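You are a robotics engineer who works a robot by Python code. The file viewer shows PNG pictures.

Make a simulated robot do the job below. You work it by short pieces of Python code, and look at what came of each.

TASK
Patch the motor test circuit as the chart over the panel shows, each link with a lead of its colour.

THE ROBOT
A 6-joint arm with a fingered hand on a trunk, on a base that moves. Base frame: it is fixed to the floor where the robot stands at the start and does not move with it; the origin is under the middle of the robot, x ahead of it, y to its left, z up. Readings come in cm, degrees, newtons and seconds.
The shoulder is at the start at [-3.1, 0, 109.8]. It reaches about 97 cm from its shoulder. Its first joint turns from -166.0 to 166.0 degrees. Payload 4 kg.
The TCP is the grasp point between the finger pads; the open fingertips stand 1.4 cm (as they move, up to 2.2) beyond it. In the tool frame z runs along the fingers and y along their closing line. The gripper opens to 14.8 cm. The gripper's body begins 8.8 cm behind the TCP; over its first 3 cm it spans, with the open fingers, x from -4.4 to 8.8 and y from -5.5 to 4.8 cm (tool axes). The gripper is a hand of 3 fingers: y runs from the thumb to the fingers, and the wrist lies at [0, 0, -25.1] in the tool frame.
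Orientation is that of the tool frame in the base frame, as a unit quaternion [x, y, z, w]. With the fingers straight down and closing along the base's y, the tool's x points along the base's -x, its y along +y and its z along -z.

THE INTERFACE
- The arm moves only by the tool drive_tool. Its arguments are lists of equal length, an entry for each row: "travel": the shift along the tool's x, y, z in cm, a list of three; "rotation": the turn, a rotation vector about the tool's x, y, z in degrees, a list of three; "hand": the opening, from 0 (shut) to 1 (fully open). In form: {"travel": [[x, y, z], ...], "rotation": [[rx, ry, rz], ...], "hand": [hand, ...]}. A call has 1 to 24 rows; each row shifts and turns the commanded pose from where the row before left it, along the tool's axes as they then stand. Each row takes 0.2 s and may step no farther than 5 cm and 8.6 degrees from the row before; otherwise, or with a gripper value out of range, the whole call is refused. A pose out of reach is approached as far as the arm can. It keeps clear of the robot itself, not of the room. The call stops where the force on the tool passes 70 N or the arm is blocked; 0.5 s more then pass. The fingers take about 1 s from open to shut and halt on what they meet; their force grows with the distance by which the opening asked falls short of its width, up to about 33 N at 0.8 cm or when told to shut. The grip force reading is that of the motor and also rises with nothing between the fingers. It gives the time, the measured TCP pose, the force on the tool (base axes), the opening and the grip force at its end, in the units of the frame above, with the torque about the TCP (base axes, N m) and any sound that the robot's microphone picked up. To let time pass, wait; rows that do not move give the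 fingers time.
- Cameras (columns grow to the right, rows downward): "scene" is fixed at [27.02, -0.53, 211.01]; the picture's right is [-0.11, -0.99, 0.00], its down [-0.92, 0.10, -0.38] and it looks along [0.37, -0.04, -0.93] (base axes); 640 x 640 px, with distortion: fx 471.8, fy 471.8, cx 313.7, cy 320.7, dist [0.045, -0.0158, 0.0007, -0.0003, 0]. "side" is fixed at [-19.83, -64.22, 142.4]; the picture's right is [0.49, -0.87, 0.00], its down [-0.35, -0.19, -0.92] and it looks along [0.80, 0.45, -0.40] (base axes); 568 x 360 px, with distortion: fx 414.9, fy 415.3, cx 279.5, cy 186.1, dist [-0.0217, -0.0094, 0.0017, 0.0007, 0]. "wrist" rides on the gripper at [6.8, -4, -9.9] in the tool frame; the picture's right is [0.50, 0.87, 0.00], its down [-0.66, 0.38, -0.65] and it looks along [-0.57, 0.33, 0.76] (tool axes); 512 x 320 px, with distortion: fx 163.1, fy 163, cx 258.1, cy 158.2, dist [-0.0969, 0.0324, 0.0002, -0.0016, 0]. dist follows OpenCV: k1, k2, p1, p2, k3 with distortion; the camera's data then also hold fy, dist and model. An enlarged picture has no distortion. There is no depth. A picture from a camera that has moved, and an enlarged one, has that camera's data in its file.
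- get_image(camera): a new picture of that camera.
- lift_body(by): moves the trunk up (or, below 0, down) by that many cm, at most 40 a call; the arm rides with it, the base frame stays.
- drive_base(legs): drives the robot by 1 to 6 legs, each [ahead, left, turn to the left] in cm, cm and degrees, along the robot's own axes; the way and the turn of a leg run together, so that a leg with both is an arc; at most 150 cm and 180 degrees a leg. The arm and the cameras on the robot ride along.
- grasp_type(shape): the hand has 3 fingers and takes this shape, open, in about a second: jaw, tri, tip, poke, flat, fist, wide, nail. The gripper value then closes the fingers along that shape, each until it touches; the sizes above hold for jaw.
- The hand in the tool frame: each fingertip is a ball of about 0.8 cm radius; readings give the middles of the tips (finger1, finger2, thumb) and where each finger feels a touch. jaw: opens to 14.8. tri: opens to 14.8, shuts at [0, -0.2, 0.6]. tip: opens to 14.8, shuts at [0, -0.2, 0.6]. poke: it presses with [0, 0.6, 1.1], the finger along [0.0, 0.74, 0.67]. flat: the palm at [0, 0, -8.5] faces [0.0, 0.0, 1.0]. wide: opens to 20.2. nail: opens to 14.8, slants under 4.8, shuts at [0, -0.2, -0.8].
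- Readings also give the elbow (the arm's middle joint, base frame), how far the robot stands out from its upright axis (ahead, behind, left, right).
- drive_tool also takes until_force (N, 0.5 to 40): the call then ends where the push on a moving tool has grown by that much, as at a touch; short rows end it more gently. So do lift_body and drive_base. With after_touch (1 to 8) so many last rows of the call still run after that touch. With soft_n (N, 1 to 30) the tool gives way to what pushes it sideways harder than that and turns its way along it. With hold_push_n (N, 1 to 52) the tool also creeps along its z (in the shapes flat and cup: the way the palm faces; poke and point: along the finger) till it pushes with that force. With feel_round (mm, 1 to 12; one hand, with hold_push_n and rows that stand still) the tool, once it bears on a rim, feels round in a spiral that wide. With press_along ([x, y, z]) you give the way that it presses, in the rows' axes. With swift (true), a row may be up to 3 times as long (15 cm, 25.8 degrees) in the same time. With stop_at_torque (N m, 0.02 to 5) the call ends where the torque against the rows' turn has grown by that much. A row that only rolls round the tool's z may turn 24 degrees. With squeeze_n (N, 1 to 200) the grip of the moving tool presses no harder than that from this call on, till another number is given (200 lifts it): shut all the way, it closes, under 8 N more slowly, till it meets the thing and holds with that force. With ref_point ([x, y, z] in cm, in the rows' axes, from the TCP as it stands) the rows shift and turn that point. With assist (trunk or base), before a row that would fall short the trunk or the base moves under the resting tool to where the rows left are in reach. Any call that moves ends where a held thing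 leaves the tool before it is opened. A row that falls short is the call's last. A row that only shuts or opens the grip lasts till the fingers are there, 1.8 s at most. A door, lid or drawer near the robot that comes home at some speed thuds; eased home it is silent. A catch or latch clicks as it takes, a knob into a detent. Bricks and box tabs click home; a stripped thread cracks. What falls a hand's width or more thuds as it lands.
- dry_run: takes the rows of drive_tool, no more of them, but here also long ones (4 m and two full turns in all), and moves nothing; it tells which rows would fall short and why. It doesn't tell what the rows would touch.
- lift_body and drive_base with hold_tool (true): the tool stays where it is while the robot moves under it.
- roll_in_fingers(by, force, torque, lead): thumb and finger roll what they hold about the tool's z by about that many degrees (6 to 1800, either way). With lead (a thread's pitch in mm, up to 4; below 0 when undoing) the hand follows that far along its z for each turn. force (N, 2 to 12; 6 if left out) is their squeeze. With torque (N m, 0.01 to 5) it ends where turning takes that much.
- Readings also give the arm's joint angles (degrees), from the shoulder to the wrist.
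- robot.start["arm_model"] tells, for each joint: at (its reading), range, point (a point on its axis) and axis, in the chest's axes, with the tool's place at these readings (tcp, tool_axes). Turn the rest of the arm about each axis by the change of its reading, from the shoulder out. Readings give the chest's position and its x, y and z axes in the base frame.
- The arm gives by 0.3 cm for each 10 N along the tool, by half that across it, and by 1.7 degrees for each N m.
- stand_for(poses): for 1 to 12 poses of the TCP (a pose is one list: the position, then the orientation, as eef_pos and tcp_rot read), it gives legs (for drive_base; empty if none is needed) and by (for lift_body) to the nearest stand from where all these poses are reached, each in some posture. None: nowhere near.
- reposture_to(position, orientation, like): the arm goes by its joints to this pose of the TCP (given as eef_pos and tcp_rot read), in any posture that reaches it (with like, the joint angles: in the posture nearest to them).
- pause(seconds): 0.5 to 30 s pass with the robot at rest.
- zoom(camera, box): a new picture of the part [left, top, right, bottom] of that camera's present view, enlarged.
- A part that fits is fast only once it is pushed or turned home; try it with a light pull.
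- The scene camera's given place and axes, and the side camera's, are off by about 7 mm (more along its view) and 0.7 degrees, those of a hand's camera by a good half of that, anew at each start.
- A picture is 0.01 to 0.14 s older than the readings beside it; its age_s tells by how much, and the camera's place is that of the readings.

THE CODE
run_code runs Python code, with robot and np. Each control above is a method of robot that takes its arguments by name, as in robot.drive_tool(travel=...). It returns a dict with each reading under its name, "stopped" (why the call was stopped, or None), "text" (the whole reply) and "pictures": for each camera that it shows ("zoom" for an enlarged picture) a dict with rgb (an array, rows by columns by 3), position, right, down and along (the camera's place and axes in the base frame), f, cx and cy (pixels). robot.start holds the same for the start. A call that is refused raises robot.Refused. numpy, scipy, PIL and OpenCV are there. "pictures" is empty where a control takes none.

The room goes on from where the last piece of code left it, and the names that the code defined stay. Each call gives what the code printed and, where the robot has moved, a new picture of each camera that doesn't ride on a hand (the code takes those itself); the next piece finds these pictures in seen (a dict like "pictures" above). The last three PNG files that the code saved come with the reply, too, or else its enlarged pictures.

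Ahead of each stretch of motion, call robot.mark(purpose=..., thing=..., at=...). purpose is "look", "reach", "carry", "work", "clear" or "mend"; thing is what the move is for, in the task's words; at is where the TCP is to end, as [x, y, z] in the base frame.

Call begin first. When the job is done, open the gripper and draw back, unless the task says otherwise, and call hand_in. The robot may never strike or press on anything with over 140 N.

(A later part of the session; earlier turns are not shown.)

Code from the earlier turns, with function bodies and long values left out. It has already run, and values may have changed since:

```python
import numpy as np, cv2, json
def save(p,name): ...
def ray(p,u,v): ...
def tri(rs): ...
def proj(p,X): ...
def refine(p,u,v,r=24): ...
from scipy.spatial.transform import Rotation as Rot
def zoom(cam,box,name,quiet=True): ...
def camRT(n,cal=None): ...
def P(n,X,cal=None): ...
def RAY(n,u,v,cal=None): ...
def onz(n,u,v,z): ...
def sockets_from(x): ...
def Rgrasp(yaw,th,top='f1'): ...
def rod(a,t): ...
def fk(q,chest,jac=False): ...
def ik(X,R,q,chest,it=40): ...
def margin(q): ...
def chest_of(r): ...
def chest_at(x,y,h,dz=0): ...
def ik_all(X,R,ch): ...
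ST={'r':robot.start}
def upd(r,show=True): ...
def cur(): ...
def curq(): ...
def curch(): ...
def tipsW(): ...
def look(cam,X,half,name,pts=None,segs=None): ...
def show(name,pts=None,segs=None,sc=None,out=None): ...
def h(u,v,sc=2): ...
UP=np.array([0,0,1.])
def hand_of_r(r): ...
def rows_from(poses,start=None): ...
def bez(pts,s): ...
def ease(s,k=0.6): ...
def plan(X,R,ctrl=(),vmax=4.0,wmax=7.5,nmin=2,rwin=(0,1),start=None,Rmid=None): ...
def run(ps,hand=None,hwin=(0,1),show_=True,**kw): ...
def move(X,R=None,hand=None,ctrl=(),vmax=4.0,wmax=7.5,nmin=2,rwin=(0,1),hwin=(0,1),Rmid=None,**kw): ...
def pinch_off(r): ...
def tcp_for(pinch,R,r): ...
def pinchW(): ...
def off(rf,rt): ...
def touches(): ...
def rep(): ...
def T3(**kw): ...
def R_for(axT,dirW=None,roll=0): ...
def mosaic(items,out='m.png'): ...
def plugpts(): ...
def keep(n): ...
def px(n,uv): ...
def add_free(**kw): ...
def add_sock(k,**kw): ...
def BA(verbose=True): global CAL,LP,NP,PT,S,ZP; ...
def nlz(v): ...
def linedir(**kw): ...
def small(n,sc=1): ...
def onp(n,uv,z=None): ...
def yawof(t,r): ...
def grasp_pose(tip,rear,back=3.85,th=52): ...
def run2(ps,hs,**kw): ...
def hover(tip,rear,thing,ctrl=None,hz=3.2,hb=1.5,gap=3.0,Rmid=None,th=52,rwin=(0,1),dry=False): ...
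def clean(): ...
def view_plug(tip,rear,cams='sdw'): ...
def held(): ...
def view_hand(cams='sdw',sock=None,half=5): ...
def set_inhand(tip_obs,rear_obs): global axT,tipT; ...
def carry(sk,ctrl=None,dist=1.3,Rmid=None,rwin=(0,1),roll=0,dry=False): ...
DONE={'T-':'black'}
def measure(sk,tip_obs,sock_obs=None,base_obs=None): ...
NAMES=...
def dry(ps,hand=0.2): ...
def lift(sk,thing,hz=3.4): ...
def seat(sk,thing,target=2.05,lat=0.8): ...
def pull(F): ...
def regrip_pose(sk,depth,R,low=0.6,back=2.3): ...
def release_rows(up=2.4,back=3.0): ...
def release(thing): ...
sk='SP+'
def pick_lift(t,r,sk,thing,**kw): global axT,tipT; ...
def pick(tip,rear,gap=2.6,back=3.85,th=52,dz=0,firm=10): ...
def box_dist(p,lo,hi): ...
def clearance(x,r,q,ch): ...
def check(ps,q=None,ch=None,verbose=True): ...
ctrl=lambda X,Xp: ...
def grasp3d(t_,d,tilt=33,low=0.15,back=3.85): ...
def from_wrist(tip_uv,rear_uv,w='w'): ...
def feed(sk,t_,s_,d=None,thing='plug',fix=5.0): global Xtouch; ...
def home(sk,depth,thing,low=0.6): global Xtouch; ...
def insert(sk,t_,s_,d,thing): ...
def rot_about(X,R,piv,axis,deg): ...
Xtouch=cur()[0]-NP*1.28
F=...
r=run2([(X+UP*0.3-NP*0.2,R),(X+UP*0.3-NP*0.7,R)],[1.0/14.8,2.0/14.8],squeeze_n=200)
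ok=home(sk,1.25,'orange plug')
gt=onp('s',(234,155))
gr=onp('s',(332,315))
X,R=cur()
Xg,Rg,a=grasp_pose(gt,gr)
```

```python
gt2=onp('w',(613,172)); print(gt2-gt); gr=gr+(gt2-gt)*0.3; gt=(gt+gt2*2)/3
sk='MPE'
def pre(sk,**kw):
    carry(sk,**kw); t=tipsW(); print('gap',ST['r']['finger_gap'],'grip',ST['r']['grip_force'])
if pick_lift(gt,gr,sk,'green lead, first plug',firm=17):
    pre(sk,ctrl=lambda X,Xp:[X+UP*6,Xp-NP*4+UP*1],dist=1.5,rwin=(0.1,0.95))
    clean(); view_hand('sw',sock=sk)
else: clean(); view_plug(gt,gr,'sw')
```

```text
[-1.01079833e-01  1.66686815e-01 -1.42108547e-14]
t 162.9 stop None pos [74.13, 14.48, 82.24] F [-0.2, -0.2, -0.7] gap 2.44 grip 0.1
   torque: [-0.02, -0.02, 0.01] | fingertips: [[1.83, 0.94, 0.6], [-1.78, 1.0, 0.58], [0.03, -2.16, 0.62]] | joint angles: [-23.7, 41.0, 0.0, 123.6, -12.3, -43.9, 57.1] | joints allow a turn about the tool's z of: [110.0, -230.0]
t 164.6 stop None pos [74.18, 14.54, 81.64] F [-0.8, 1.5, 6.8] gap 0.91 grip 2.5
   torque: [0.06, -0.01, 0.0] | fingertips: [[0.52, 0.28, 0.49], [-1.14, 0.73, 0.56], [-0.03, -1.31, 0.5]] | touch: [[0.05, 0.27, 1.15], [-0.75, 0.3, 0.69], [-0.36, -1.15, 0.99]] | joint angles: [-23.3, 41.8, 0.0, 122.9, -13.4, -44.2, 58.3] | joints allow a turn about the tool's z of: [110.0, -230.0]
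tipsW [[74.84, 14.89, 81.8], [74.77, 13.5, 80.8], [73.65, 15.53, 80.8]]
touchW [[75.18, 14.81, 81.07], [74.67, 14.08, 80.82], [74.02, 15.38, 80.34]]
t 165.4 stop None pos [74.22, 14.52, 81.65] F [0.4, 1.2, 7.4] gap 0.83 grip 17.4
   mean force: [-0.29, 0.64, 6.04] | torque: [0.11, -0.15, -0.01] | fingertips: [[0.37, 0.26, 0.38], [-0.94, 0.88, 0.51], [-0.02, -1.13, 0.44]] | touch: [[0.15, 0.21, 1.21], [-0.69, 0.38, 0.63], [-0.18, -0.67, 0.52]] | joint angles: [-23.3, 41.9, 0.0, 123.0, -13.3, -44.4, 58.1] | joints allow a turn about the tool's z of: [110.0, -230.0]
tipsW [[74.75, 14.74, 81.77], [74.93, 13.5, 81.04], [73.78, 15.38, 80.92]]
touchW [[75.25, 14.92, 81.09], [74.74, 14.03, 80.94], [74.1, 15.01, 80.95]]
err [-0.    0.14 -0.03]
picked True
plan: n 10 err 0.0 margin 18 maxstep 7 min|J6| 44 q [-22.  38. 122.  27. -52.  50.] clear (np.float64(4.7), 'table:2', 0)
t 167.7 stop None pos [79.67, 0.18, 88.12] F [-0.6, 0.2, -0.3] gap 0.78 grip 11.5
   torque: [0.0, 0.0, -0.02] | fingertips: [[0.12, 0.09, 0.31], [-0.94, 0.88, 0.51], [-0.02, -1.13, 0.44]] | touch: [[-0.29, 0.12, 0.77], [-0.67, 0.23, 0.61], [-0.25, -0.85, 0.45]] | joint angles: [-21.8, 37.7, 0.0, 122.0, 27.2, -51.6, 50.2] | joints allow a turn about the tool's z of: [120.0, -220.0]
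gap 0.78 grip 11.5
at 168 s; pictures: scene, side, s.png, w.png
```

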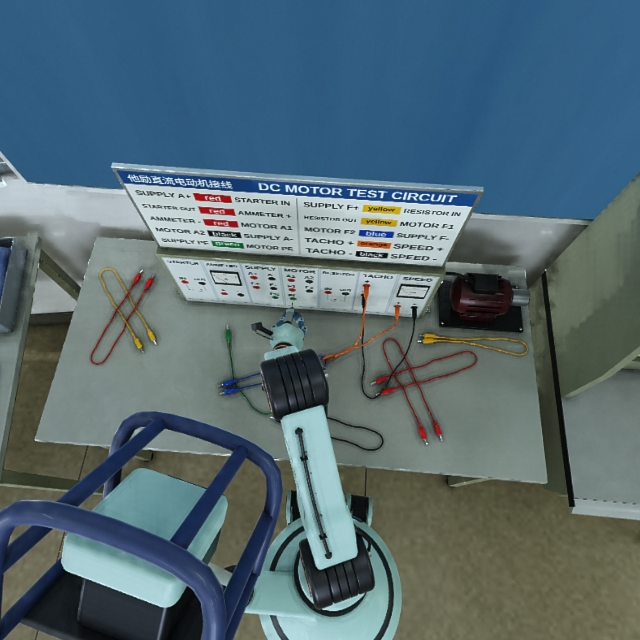

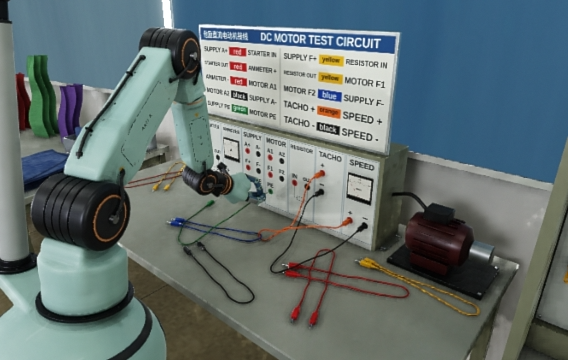

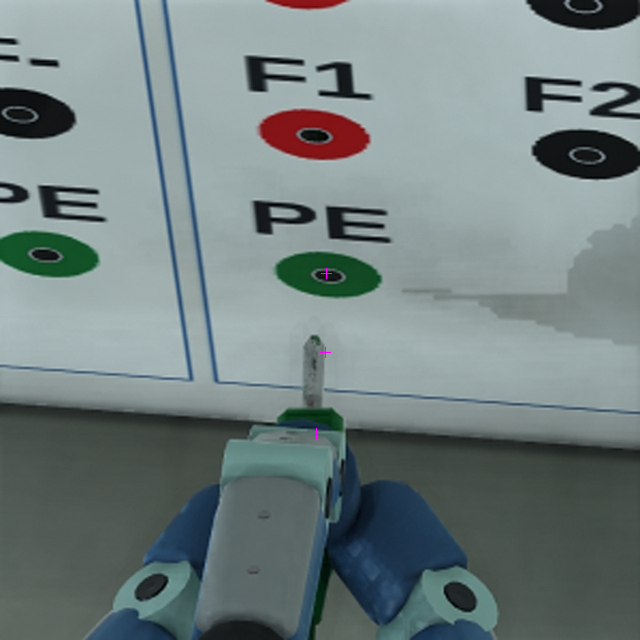

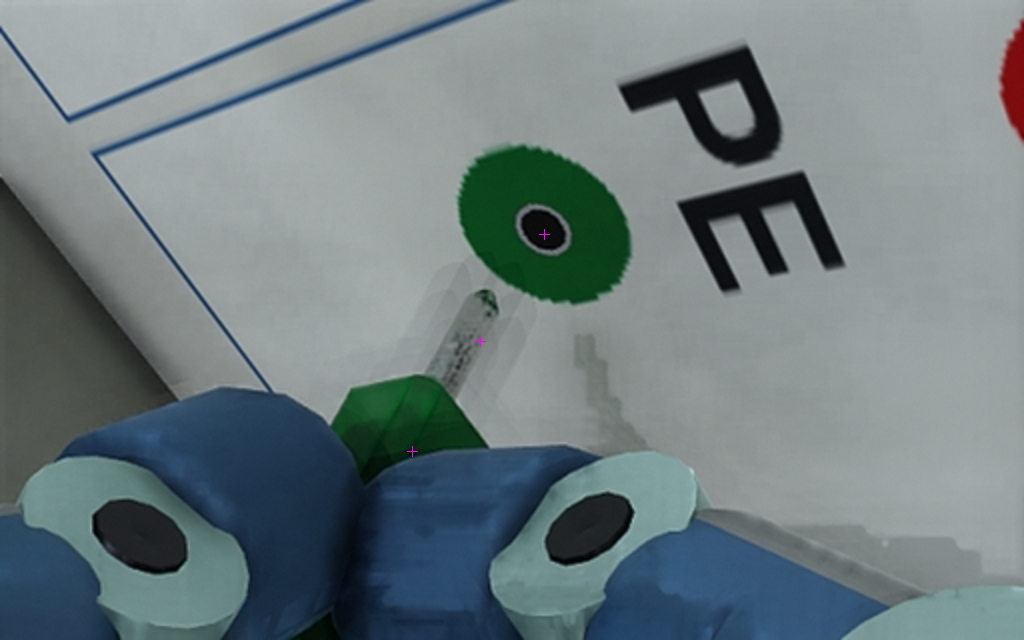

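```python
def measure2(sk,tip_obs,sock_obs=None):
    t_,e1=T3(**tip_obs)
    if sock_obs and len(sock_obs)>1: s_,e2=T3(**sock_obs)
    else: s_,e2=S[sk]+[0,0,-0.04],[0]
    tw=tipsW(); mid=(tw[1]+tw[2])/2-UP*0.3; d=(t_-mid)/np.linalg.norm(t_-mid)
    print('tip-sock',nlz(t_-s_).round(2),'res',np.round(e1,2),np.round(e2,2),'dev',nlz(s_-S[sk]).round(2),'behind',np.linalg.norm(t_-mid).round(2),'dir(l,z)',np.degrees(np.arcsin(nlz(d)[1:])).round(1))
    return t_,s_,d
def feed(sk,t_,s_,d=None,thing='plug',fix=3.0):
    global Xtouch
    X,R=cur(); R2=R
    if d is not None and np.degrees(np.arccos(np.clip(d@NP,-1,1)))>fix:
        v=np.cross(d,NP); R2=Rot.from_rotvec(v/np.linalg.norm(v)*np.arccos(d@NP)).as_matrix()@R
    tT=R.T@(t_-X); Xtouch=s_-R2@tT; dist=(s_-t_)@NP
    robot.mark(purpose='work',thing=thing+' into '+NAMES[sk],at=(Xtouch+NP*1.7).tolist())
    ps=plan(Xtouch-NP*min(dist,0.7),R2,vmax=0.6,wmax=4,nmin=2)+[(Xtouch+NP*x,R2) for x in [-0.35,-0.05,0.25,0.55,0.85,1.1,1.3]]
    if not check(ps,verbose=False): check(ps); print('WARNING clearance')
    r=run(ps,until_force=7,show_=False); dep=nlz(cur()[0]-Xtouch); print('feed: depth',dep.round(2),'F',nlz(np.array(r['contact_force'])).round(1),'stop',bool(r['stopped']),'gap',r['finger_gap'],'tips',[nlz(t-S[sk]).round(2).tolist() for t in tipsW()])
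    return dep[0]
_upd=upd
def upd(r,show=True):
    if 'eef_pos' in r: ST['r']=r
    if show:
        hd=[l for l in r['text'].split('\n') if l.startswith('heard')]
        print('t',r.get('t'),'pos',r.get('eef_pos'),'F',r.get('contact_force'),'gap',r.get('finger_gap'),'grip',r.get('grip_force'),hd or '',r.get('stopped') or '')
    return r
def insert(sk,t_,s_,d,thing):
    dep=feed(sk,t_,s_,d,thing)
    if 'snap' in ST['r']['text']: DONE[sk]=thing; return pull(nlz(np.array(ST['r']['contact_force'])))
    if dep<0.72 or ST['r']['finger_gap']<0.6: return False
    return home(sk,min(dep,1.25)-0.08,thing)
ok=insert(sk,*measure2(sk,dict(s=(315,335),w=(489,292)),dict(s=(328,275),w=(544,229))),'green plug'); print(ok)
clean(); look('wrist',S[sk]-NP*1,5,'w'); show('w',sc=1); look('scene',[72,16,80.7],12,'s');
```

```text
tip-sock [-1.18  0.13 -0.05] res [0.05 0.05] [0.04 0.04] dev [ 0.02  0.   -0.02] behind 4.13 dir(l,z) [ 3.2 -3. ]
feed: depth [ 1.19  0.09 -0.01] F [-4.6 -0.1  2.1] stop False gap 0.77 tips [[-2.78, 0.28, 0.85], [-2.88, -0.87, 0.18], [-2.95, 1.19, 0.18]]
regrip shift [ 0.21 -0.23 -0.68]
t 172.3 pos [82.26, -0.6, 87.47] F [-0.5, -0.4, -0.2] gap 2.48 grip 0.1  
t 173.8 pos [82.45, -0.55, 87.45] F [1.6, -0.4, 2.8] gap 1.4 grip 24.5  
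tips [[-1.72, -0.17, 1.09], [-2.37, -1.05, -0.14], [-2.32, 1.17, -0.5]]
t 175.2 pos [83.24, -0.57, 87.48] F [-8.5, 1.8, 3.5] gap 1.43 grip 23.6 ['heard: snap'] 
depth [ 1.89  0.13 -0.12] F [-8.7  0.1  3.5]
t 176.8 pos [83.21, -0.53, 87.33] F [3.7, -0.1, 4.0] gap 1.43 grip 24.2  
pull depth [ 1.85  0.17 -0.27] F [3.6 0.6 4. ]
True
at 177 s; pictures: scene, side, w.png, s.png
```

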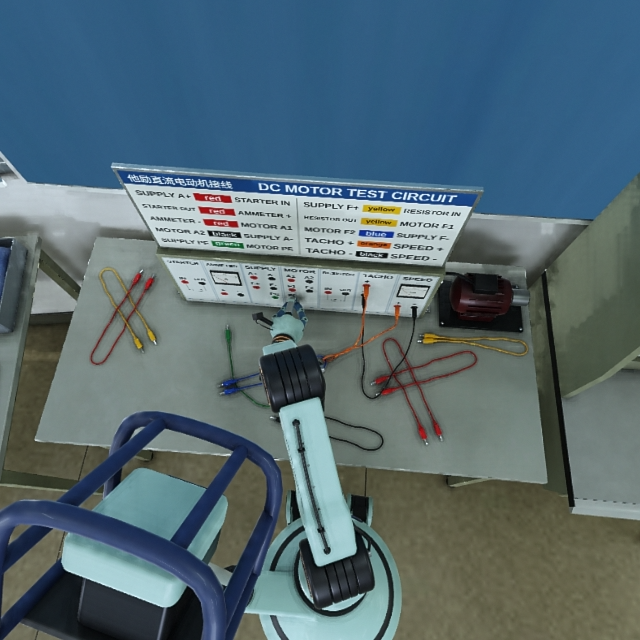

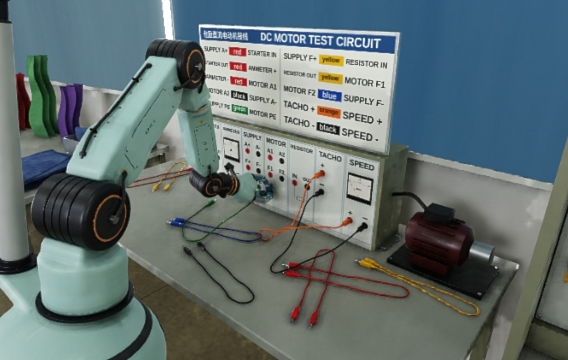

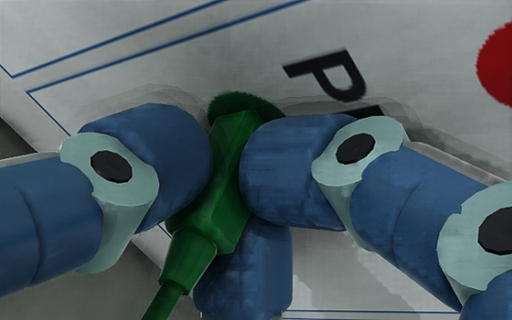

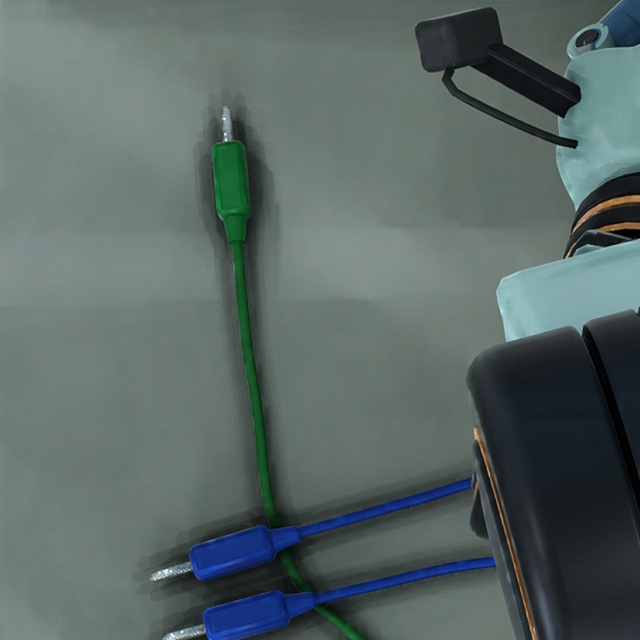

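```python
def regrip_pose(sk,depth,R,low=0.6,back=2.55):
    pin=S[sk]-NP*(1.6-depth+back)-UP*low
    return pin-R@off(1.35,1.35)
gt=onp('s',(225,105)); gr=onp('s',(238,242)); print(nlz(gt),yawof(gt,gr))
release('green plug in MOTOR PE')
X,R=cur(); Xg,Rg,a=grasp_pose(gt,gr)
hover(gt,gr,'green lead, second plug',ctrl=[X-NP*3+UP*4+LP*4,Xg+UP*11-a*1],hb=0.5,gap=2.6)
clean(); view_plug(gt,gr,'w')
```

```text
[76.48941047 34.69896602 80.72509026] 2.3465682591545307
t 179.2 pos [80.03, 0.05, 89.86] F [0.2, -0.1, 0.3] gap 2.91 grip 0.1  
plan: n 8 err 0.0 margin 24 maxstep 4 min|J6| 39 q [-39.  41. 114.  39. -39.  40.] clear (np.float64(6.9), 'table:2', 7)
t 181.2 pos [77.45, 18.96, 84.69] F [0.1, -0.5, 0.0] gap 2.65 grip 0.1
at 181 s; pictures: scene, side, w.png
```

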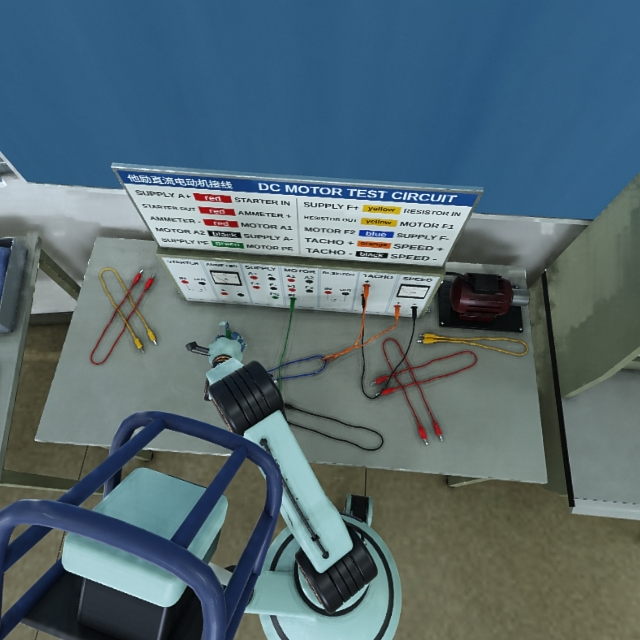

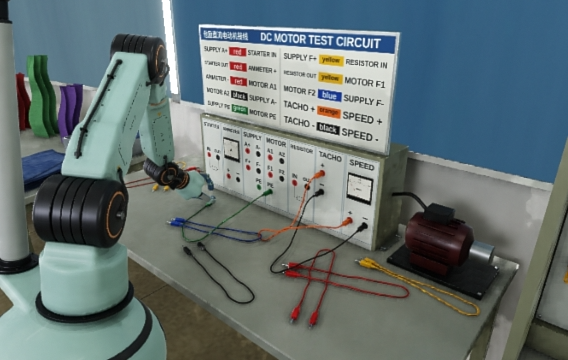

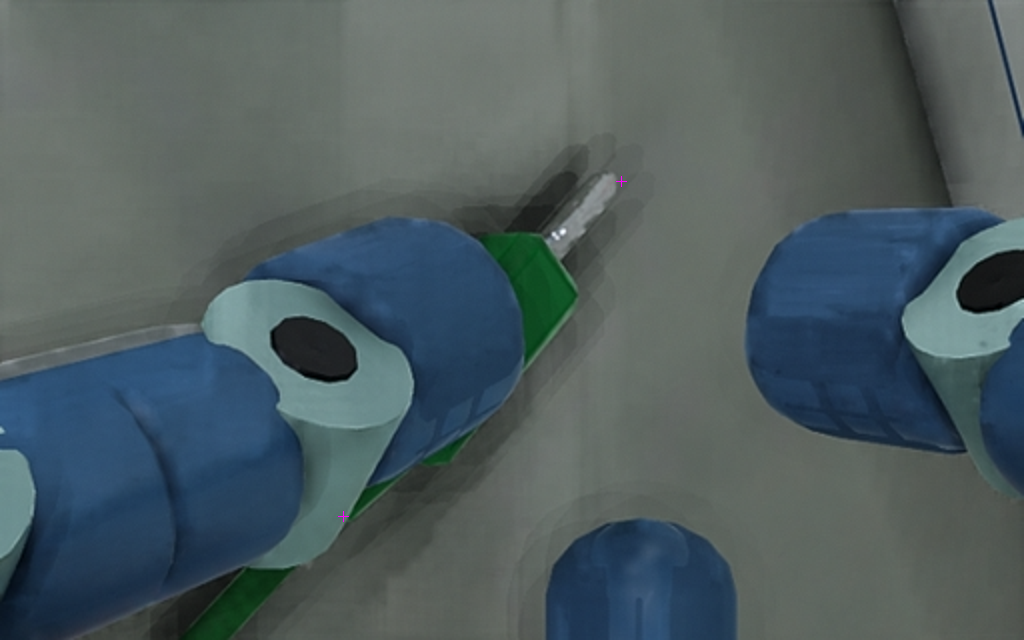

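```python
def adj(t,r,uv):
    t2=onp('w',uv); print('adj',(t2-t).round(2)); return (t+t2*2)/3, r+(t2-t)*0.4
gt,gr=adj(gt,gr,(613,175)); sk='SPE'
if pick_lift(gt,gr,sk,'green lead, second plug',firm=17):
    pre(sk,ctrl=lambda X,Xp:[X+UP*6,Xp-NP*3+LP*4+UP*1],dist=1.5,rwin=(0.1,0.95))
    clean(); view_hand('sw',sock=sk)
else: clean(); view_plug(gt,gr,'sw')
```

```text
adj [-0.05  0.15 -0.  ]
t 182.2 pos [77.92, 19.17, 82.2] F [0.0, 0.8, 0.1] gap 2.65 grip 0.0  
t 183.9 pos [77.91, 18.97, 81.7] F [0.2, 1.2, 3.6] gap 0.81 grip 2.9  
tipsW [[78.67, 19.01, 81.84], [78.04, 17.6, 80.82], [77.9, 20.1, 80.81]]
touchW [[78.63, 18.99, 81.2], [78.09, 18.18, 80.81], [78.13, 19.64, 80.57]]
t 184.4 pos [77.94, 18.94, 81.73] F [0.9, -0.6, 4.4] gap 0.86 grip 17.0  
tipsW [[78.53, 18.94, 81.87], [78.11, 17.75, 80.88], [77.9, 20.06, 80.97]]
touchW [[79.04, 18.77, 81.17], [78.14, 18.16, 80.98], [77.95, 19.35, 80.99]]
err [ 0.02 -0.12  0.05]
picked True
plan: n 8 err 0.0 margin 28 maxstep 3 min|J6| 41 q [-28.  39. 118.  36. -51.  46.] clear (np.float64(5.2), 'table:2', 0)
t 186.6 pos [80.58, 5.41, 88.04] F [0.9, -0.1, -0.7] gap 0.85 grip 11.8  
gap 0.85 grip 11.8
at 187 s; pictures: scene, side, s.png, w.png
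```

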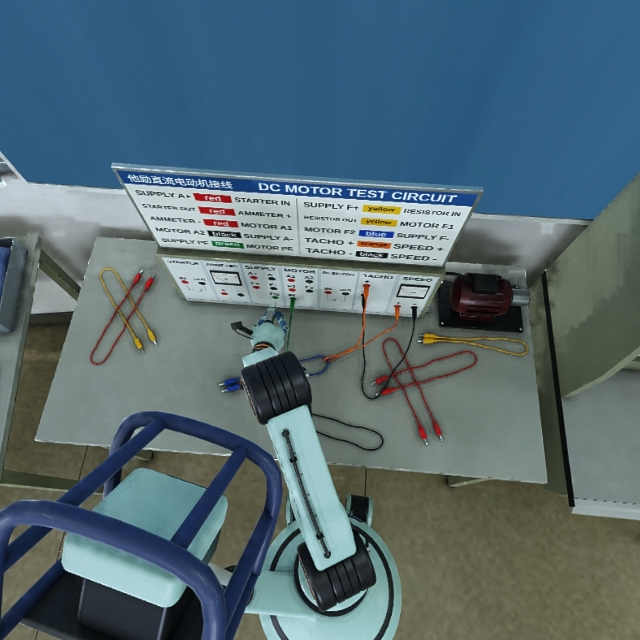

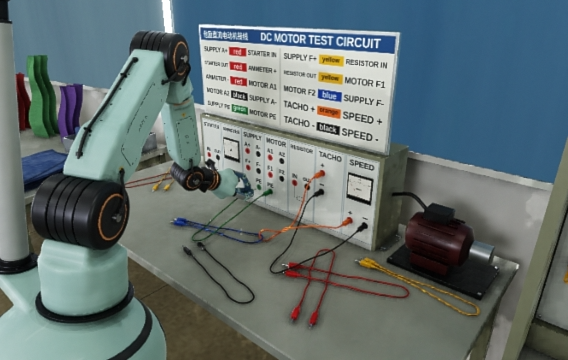

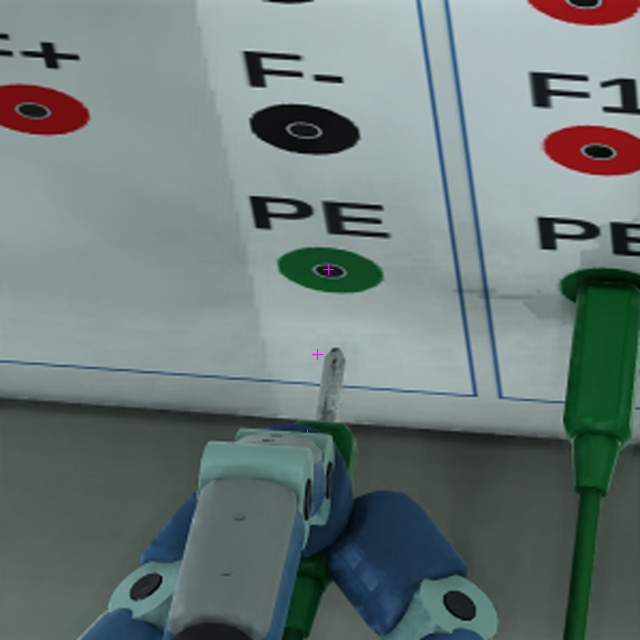

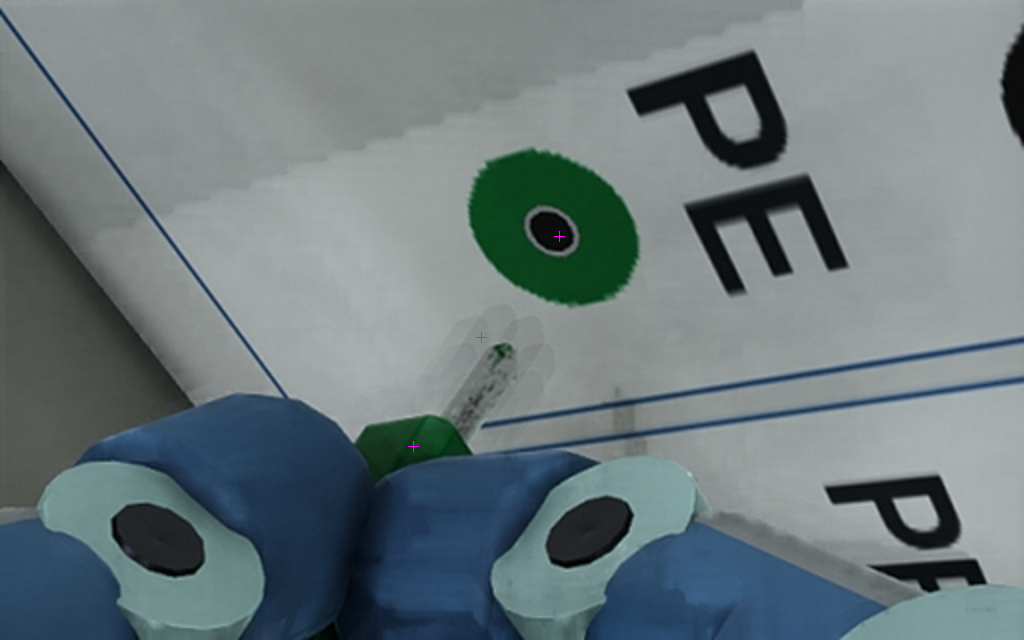

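```python
ok=insert(sk,*measure2(sk,dict(s=(337,348),w=(508,345)),dict(s=(330,271),w=(552,231))),'green plug'); print(ok)
clean()
if ok: release('green plug in SUPPLY PE')
else: look('wrist',S[sk]-NP*1,5,'w')
look('side',[64,15,81],12,'d'); look('scene',[64,17,80.7],10,'s');
```

```text
tip-sock [-1.51 -0.3  -0.03] res [0.04 0.04] [0.04 0.04] dev [ 0.05  0.02 -0.13] behind 3.96 dir(l,z) [-6.3 -0.9]
feed: depth [ 1.2  -0.03  0.15] F [-5.6  0.5  0.8] stop False gap 0.86 tips [[-2.6, 0.12, 1.04], [-2.66, -1.14, 0.32], [-2.9, 1.11, 0.36]]
regrip shift [-0.22  0.   -0.9 ]
t 191.4 pos [83.18, 4.65, 87.17] F [-0.9, 0.9, 0.1] gap 2.58 grip 0.0  
t 193.1 pos [83.29, 4.67, 87.29] F [2.0, 0.2, 3.6] gap 1.06 grip 23.4  
tips [[-1.67, 0.11, 1.05], [-2.37, -1.05, -0.39], [-2.73, 1.08, -0.53]]
t 194.7 pos [83.97, 4.54, 87.37] F [-10.5, 1.9, 2.3] gap 1.11 grip 23.7  
depth [ 1.81  0.   -0.07] F [-10.7  -0.2   2.3]
t 195.1 pos [84.13, 4.52, 87.38] F [-9.3, 3.8, 2.1] gap 1.14 grip 24.0 ['heard: snap'] 
depth [ 1.97  0.02 -0.06] F [-9.9  1.9  2.1]
t 196.7 pos [84.07, 4.63, 87.36] F [4.7, 1.3, 2.5] gap 1.12 grip 24.3  
pull depth [ 1.89  0.11 -0.08] F [4.4 2.2 2.5]
True
t 199.2 pos [81.11, 5.09, 89.95] F [0.5, -0.1, 0.7] gap 2.85 grip 0.0
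at 199 s; pictures: scene, side, d.png, s.png
```

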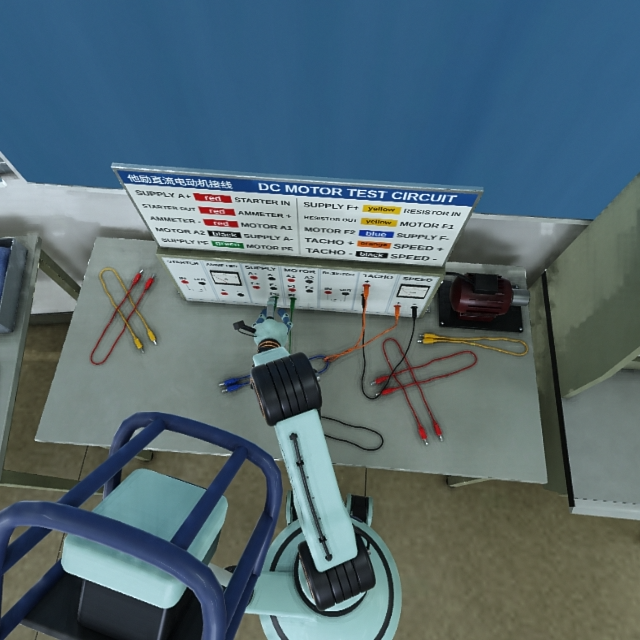

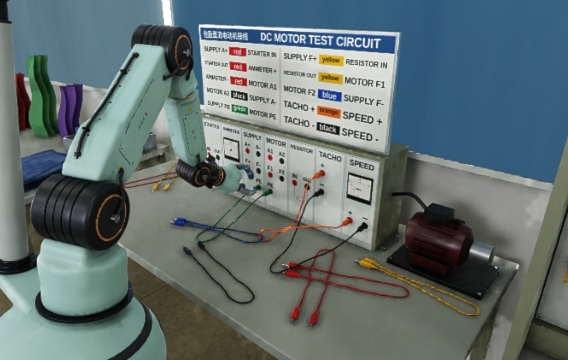

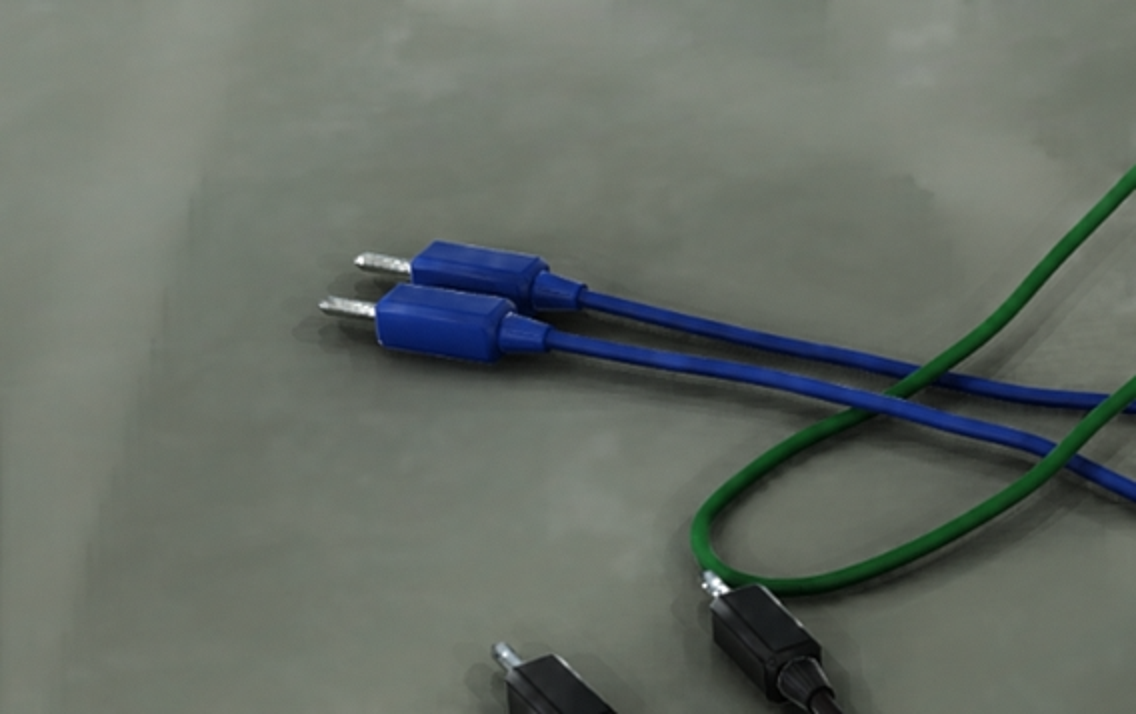

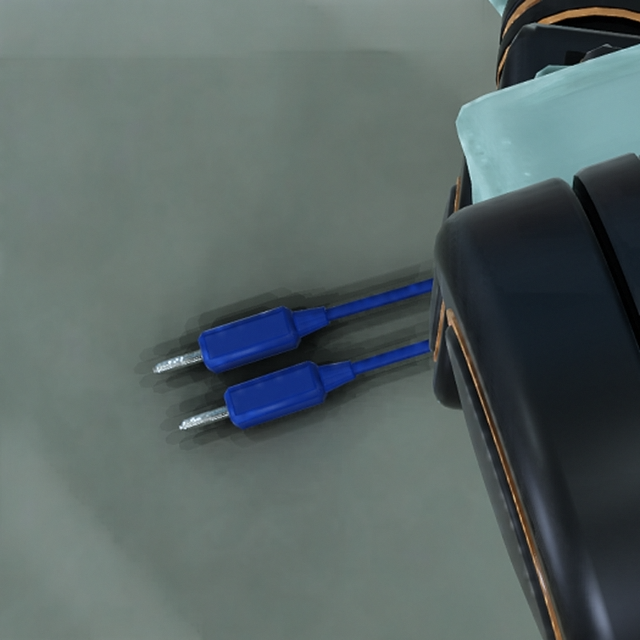

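```python
at_,ar_=onp('s',(152,370)),onp('s',(328,316)); bt,br=onp('s',(179,427)),onp('s',(354,370))
print(nlz(at_),nlz(bt),yawof(at_,ar_),yawof(bt,br),onp('d',(355,260))-at_,onp('d',(319,304))-bt)
Xg,Rg,a=grasp_pose(bt,br,back=3.4); l=np.cross(UP,a); sep=(at_-bt)@l; print('sep',sep)
Xd=Xg+l*(1.82+sep/2); Xd[2]=84.3
X,R=cur(); ps=plan(Xd,Rg,ctrl=[X-NP*6+UP*6+LP*3,Xd+UP*12],vmax=4.2,wmax=7.8); ok=check(ps)
robot.mark(purpose='reach',thing='blue lead: part its two plugs',at=(Xd-UP).tolist())
if ok: r=run(ps,hand=2.6/14.8)
clean(); look('wrist',bt-a*3,6,'w',[at_,ar_,bt,br]); rep()
```

```text
[58.20602925 34.28077998 80.72509026] [56.48400873 33.16532925 80.72509026] 101.21662306610948 102.15940623379623 [-4.90743181e-02  2.20455496e-02 -1.42108547e-14] [-4.98088972e-02  3.74432489e-02 -1.42108547e-14]
sep -2.023303127524657
plan: n 18 err 0.0 margin 15 maxstep 11 min|J6| 44 q [ -13.   42.  108. -115.  -57.   86.] clear (np.float64(6.3), 'table:2', 17)
t 203.2 pos [61.65, 17.99, 84.04] F [-0.2, 0.8, 0.8] gap 2.65 grip 0.2  
tipsW [[61.26, 19.79, 85.44], [63.48, 18.24, 82.91], [59.88, 17.43, 82.8]]
touchW [None, None, None]
at 203 s; pictures: scene, side, w.png
```

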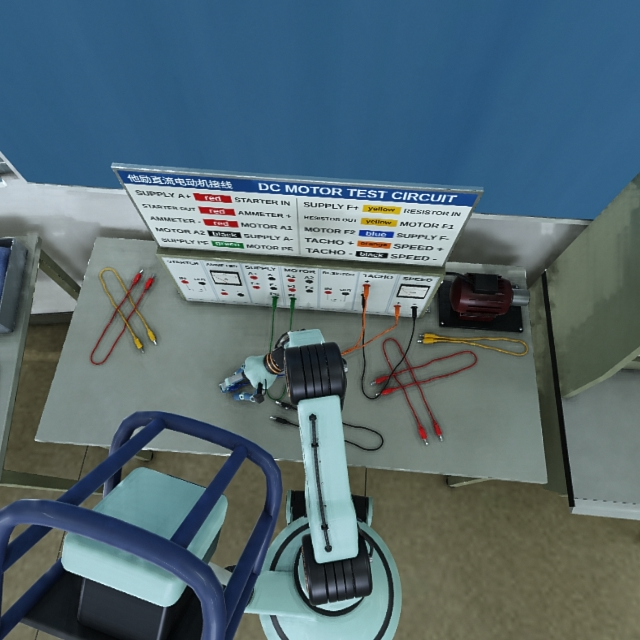

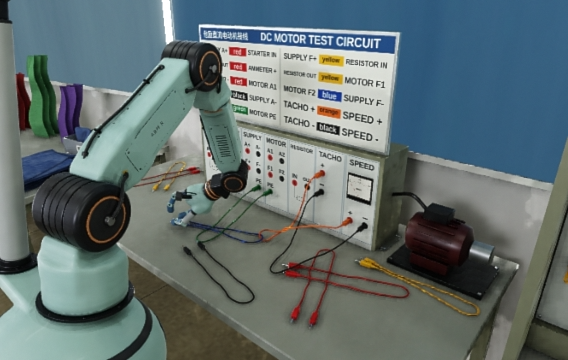

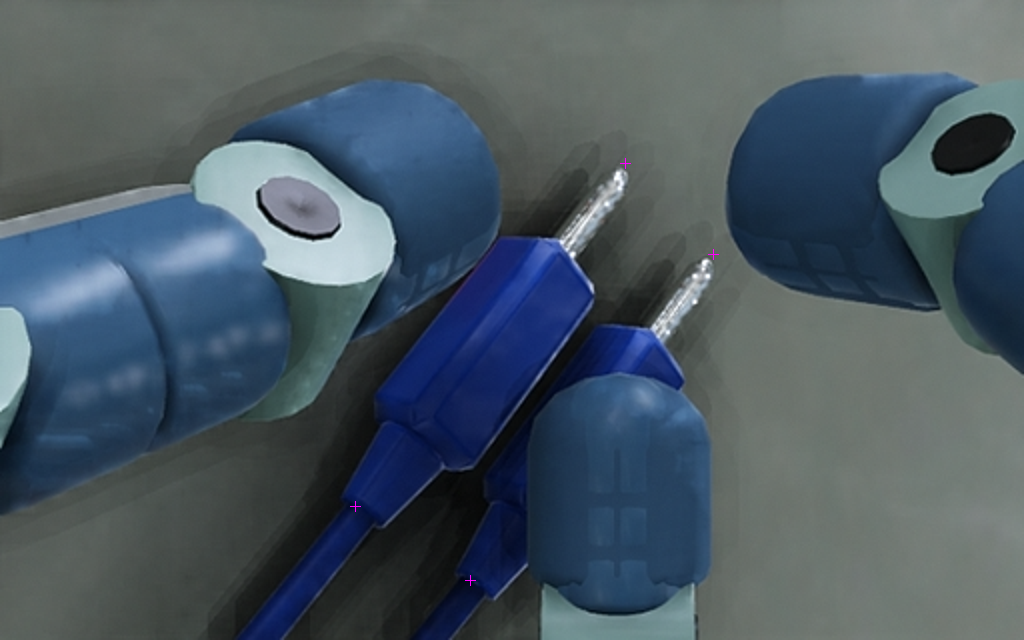

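```python
def part(lsign,l,a,dist=2.7,bias=0.15,offset=0.96):
    X,R=cur()
    r=run([(X+l*lsign*bias-UP*0.2*i,R) for i in range(1,9)],until_force=2.2); rep()
    X,R=cur()
    ps=[(X+l*lsign*dist*s-UP*(0.08+0.15*s),R) for s in [0.12,0.3,0.52,0.75,0.92,1]]
    E=X+l*lsign*dist; ps+=[(E+UP*0.5-l*lsign*0.2,R),(E+UP*0.7-l*lsign*offset*0.8-a*0.3,R),(E+UP*0.7-l*lsign*offset-a*0.45,R)]
    return run(ps)
robot.mark(purpose='work',thing='blue lead: slide one plug aside',at=(cur()[0]+l*2.7).tolist())
part(1,l,a)
clean(); view_plug(bt+l*2.7,br+l*2.7,'sw')
```

```text
t 205.2 pos [61.49, 18.01, 83.05] F [0.1, 0.3, 2.5] gap 2.63 grip 0.0  stopped in row 7: the force on the tool changed by as much as was asked; the commanded pose now lies on the row's line, as far along as the tool got
tipsW [[61.09, 19.81, 84.45], [63.26, 18.26, 81.96], [59.72, 17.45, 81.81]]
touchW [None, [63.26, 18.36, 81.19], None]
t 207.4 pos [59.88, 17.13, 83.81] F [0.0, -0.4, -0.2] gap 2.7 grip 0.1
at 207 s; pictures: scene, side, s.png, w.png
```

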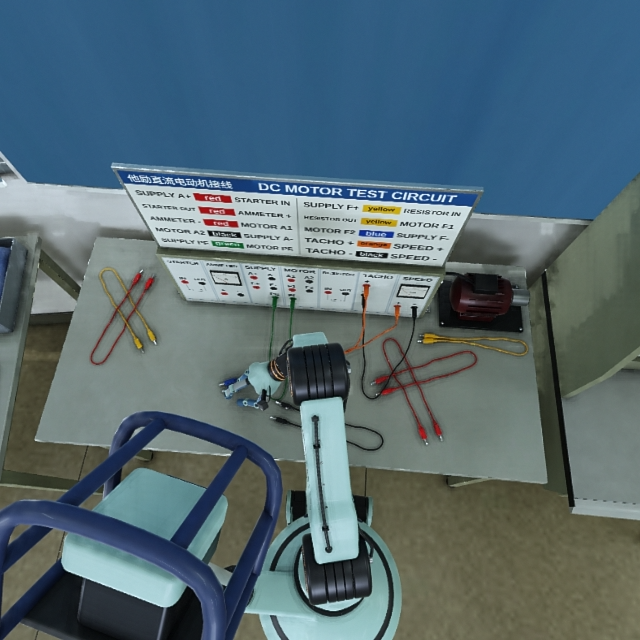

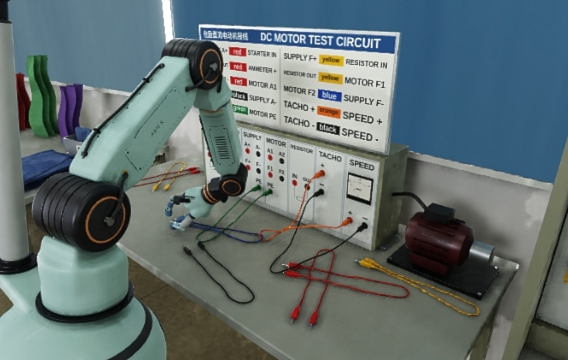

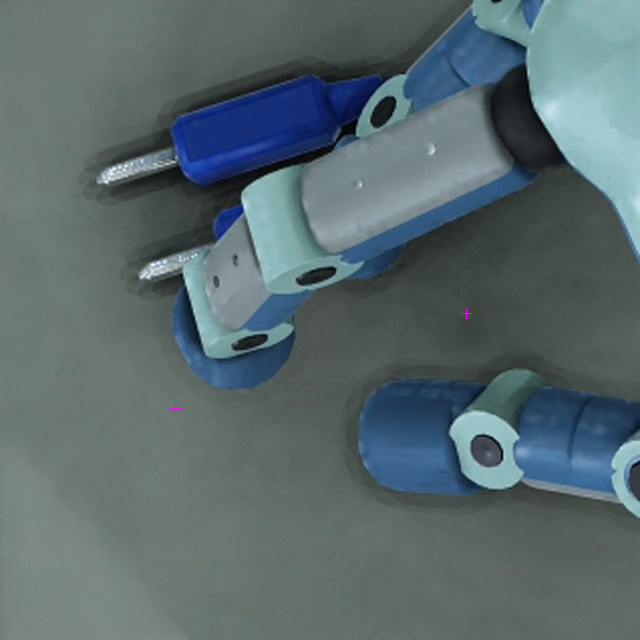

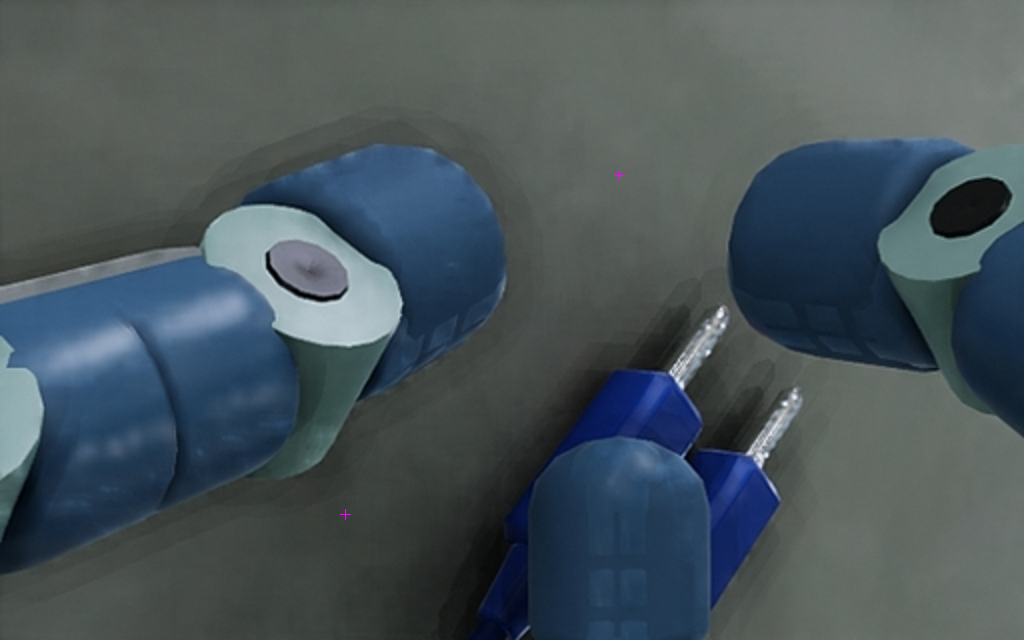

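```python
bt2=onp('s',(138,277)); at2=onp('s',(96,181)); print((bt2-bt).round(2),(at2-at_).round(2)); br=br+(bt2-bt); bt=bt2; ar_=ar_+(at2-at_); at_=at2
def spread(bt,br,sep,finger,dist=3.3,th=35,back=6.25):
    a=(bt-br)/np.linalg.norm(bt-br); l=np.cross(UP,a); Rs=Rgrasp(yawof(bt,br),th); sg=-np.sign(sep)
    ft=np.array(ST['r']['fingertips'][finger]); spot=bt-a*back+l*sep/2; spot[2]=81.0
    Xs=spot-Rs@ft; X,R=cur()
    ps=plan(Xs+UP*0.8,Rs,ctrl=[(X+Xs)/2+UP*2.5,Xs+UP*2.2],vmax=2,wmax=6); check(ps); run(ps)
    r=run([(Xs+UP*z,Rs) for z in [0.55,0.3,0.1,-0.05,-0.2]],until_force=2); rep()
    X,R=cur(); X=X+UP*0.08
    ps=[(X+l*sg*dist*s+a*1.3*s,R) for s in [0.1,0.27,0.48,0.7,0.88,1]]; run(ps); rep()
    X,R=cur(); Rg=Rgrasp(yawof(bt,br)-sg*10,52); E=X+UP*2.3+a*0.8-l*sg*0.2
    return run(plan(E,Rg,ctrl=[X+UP*2-l*sg*0.3],vmax=2,wmax=6,rwin=(0.3,1)))
robot.mark(purpose='work',thing='blue lead: push one plug aside',at=(br+l*3+UP*1.5).tolist())
spread(bt,br,(at_-bt)@l,1)
clean(); view_plug(bt+l*2.5,br+l*2.5,'dw')
```

```text
[-0.06  0.03  0.  ] [-0.03 -0.02  0.  ]
plan: n 4 err 0.0 margin 35 maxstep 5 min|J6| 42 q [ -17.   37.  110. -127.  -42.   98.] clear (np.float64(7.0), 'table:2', 0)
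t 208.6 pos [62.34, 15.94, 82.96] F [-0.3, 0.2, -1.3] gap 2.69 grip 0.0  
t 210.2 pos [62.12, 15.8, 82.15] F [-0.4, 0.7, 0.7] gap 2.67 grip 0.0  stopped in row 5: the force on the tool changed by as much as was asked; the commanded pose now lies on the row's line, as far along as the tool got
tipsW [[61.66, 17.93, 82.94], [64.06, 15.71, 81.03], [60.43, 14.89, 81.01]]
touchW [None, None, [60.53, 15.01, 80.03]]
t 211.8 pos [58.7, 16.4, 82.2] F [0.1, -0.5, -0.4] gap 2.67 grip 0.0  
tipsW [[58.25, 18.52, 83.0], [60.63, 16.31, 81.06], [57.0, 15.5, 81.07]]
touchW [None, None, None]
t 213.4 pos [58.72, 17.28, 84.46] F [0.9, -0.3, -0.4] gap 2.67 grip 0.1
at 213 s; pictures: scene, side, d.png, w.png
```

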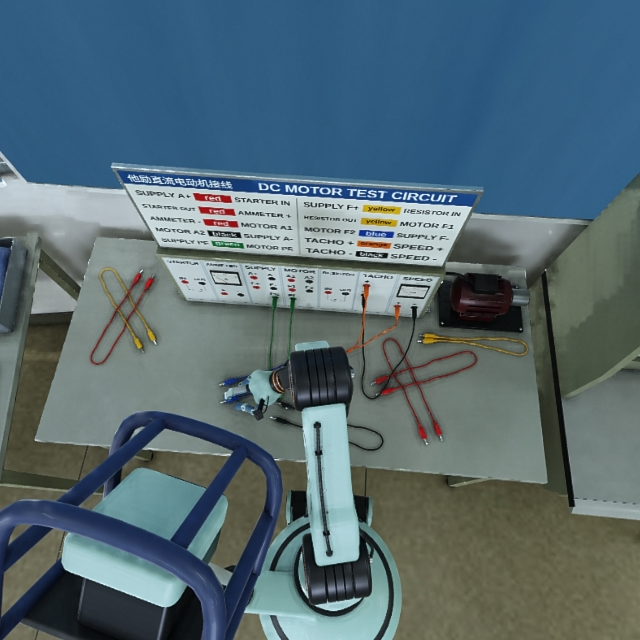

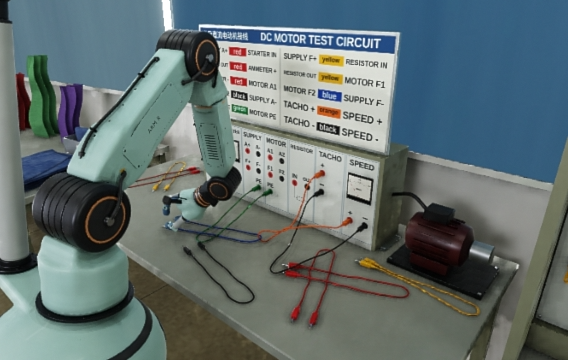

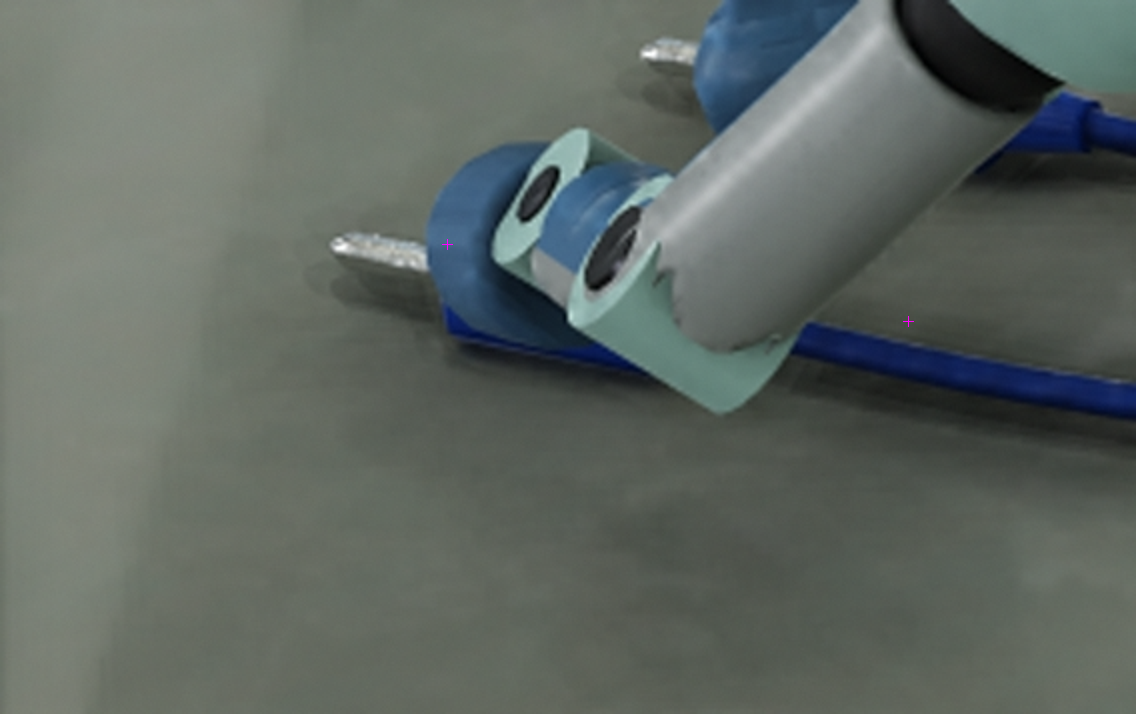

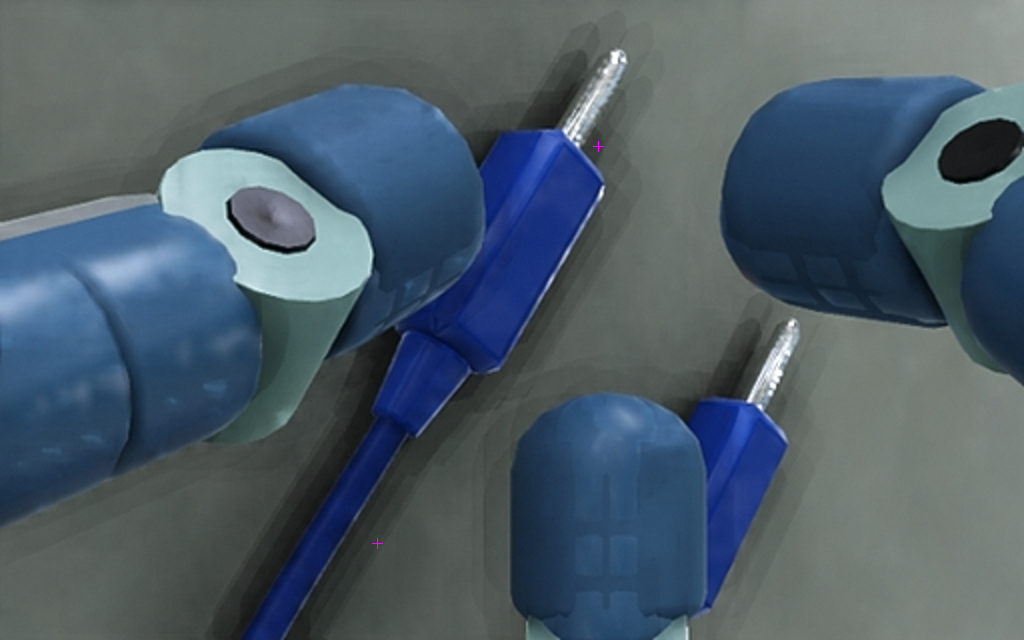

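```python
bt,e=T3(w=(621,51),d=(332,243)); print(bt,e); bt[2]=ZP; br=onp('w',(394,424)); print(np.linalg.norm(bt-br),yawof(bt,br))
sk='SF-'
robot.mark(purpose='reach',thing='blue lead, first plug',at=grasp_pose(bt,br)[0].tolist())
if pick_lift(bt,br,sk,'blue lead, first plug',firm=17,gap=2.65):
    pre(sk,ctrl=lambda X,Xp:[X+UP*9,X+UP*14+NP*8-LP*3,Xp-NP*5+UP*2],dist=1.5,rwin=(0.08,0.9))
    clean(); view_hand('sw',sock=sk)
else: clean(); view_plug(bt,br,'sw')
```

```text
[58.69969726 22.07343881 80.76851391] [np.float64(0.0013701605381868656), np.float64(0.0013701605381930691)]
5.5344979591427705 100.44607379875879
t 214.3 pos [59.43, 18.3, 82.13] F [0.6, -0.4, 0.7] gap 2.67 grip 0.0  
t 216.0 pos [59.27, 18.27, 81.72] F [-0.6, 0.4, 4.6] gap 1.14 grip 2.5  
tipsW [[59.1, 19.02, 81.94], [60.61, 18.66, 80.79], [58.09, 18.05, 80.88]]
touchW [[59.31, 19.14, 81.17], [59.94, 18.46, 80.95], [58.58, 18.36, 80.5]]
t 216.9 pos [59.28, 18.29, 81.77] F [-0.6, 1.9, 5.6] gap 1.08 grip 17.1  
tipsW [[59.13, 18.76, 81.98], [60.42, 18.57, 81.05], [58.33, 18.21, 80.99]]
touchW [[59.29, 19.37, 81.24], [60.03, 18.54, 81.02], [58.71, 18.26, 81.09]]
err [0.01 0.12 0.09]
picked True
plan: n 26 err 0.0 margin 9 maxstep 11 min|J6| 45 q [-29.  31. 120.  40. -46.  40.] clear (np.float64(4.4), 'table:2', 0)
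t 223.0 pos [80.88, 5.65, 94.12] F [0.1, -0.3, -0.8] gap 1.01 grip 11.6  
gap 1.01 grip 11.6
at 223 s; pictures: scene, side, s.png, w.png
```

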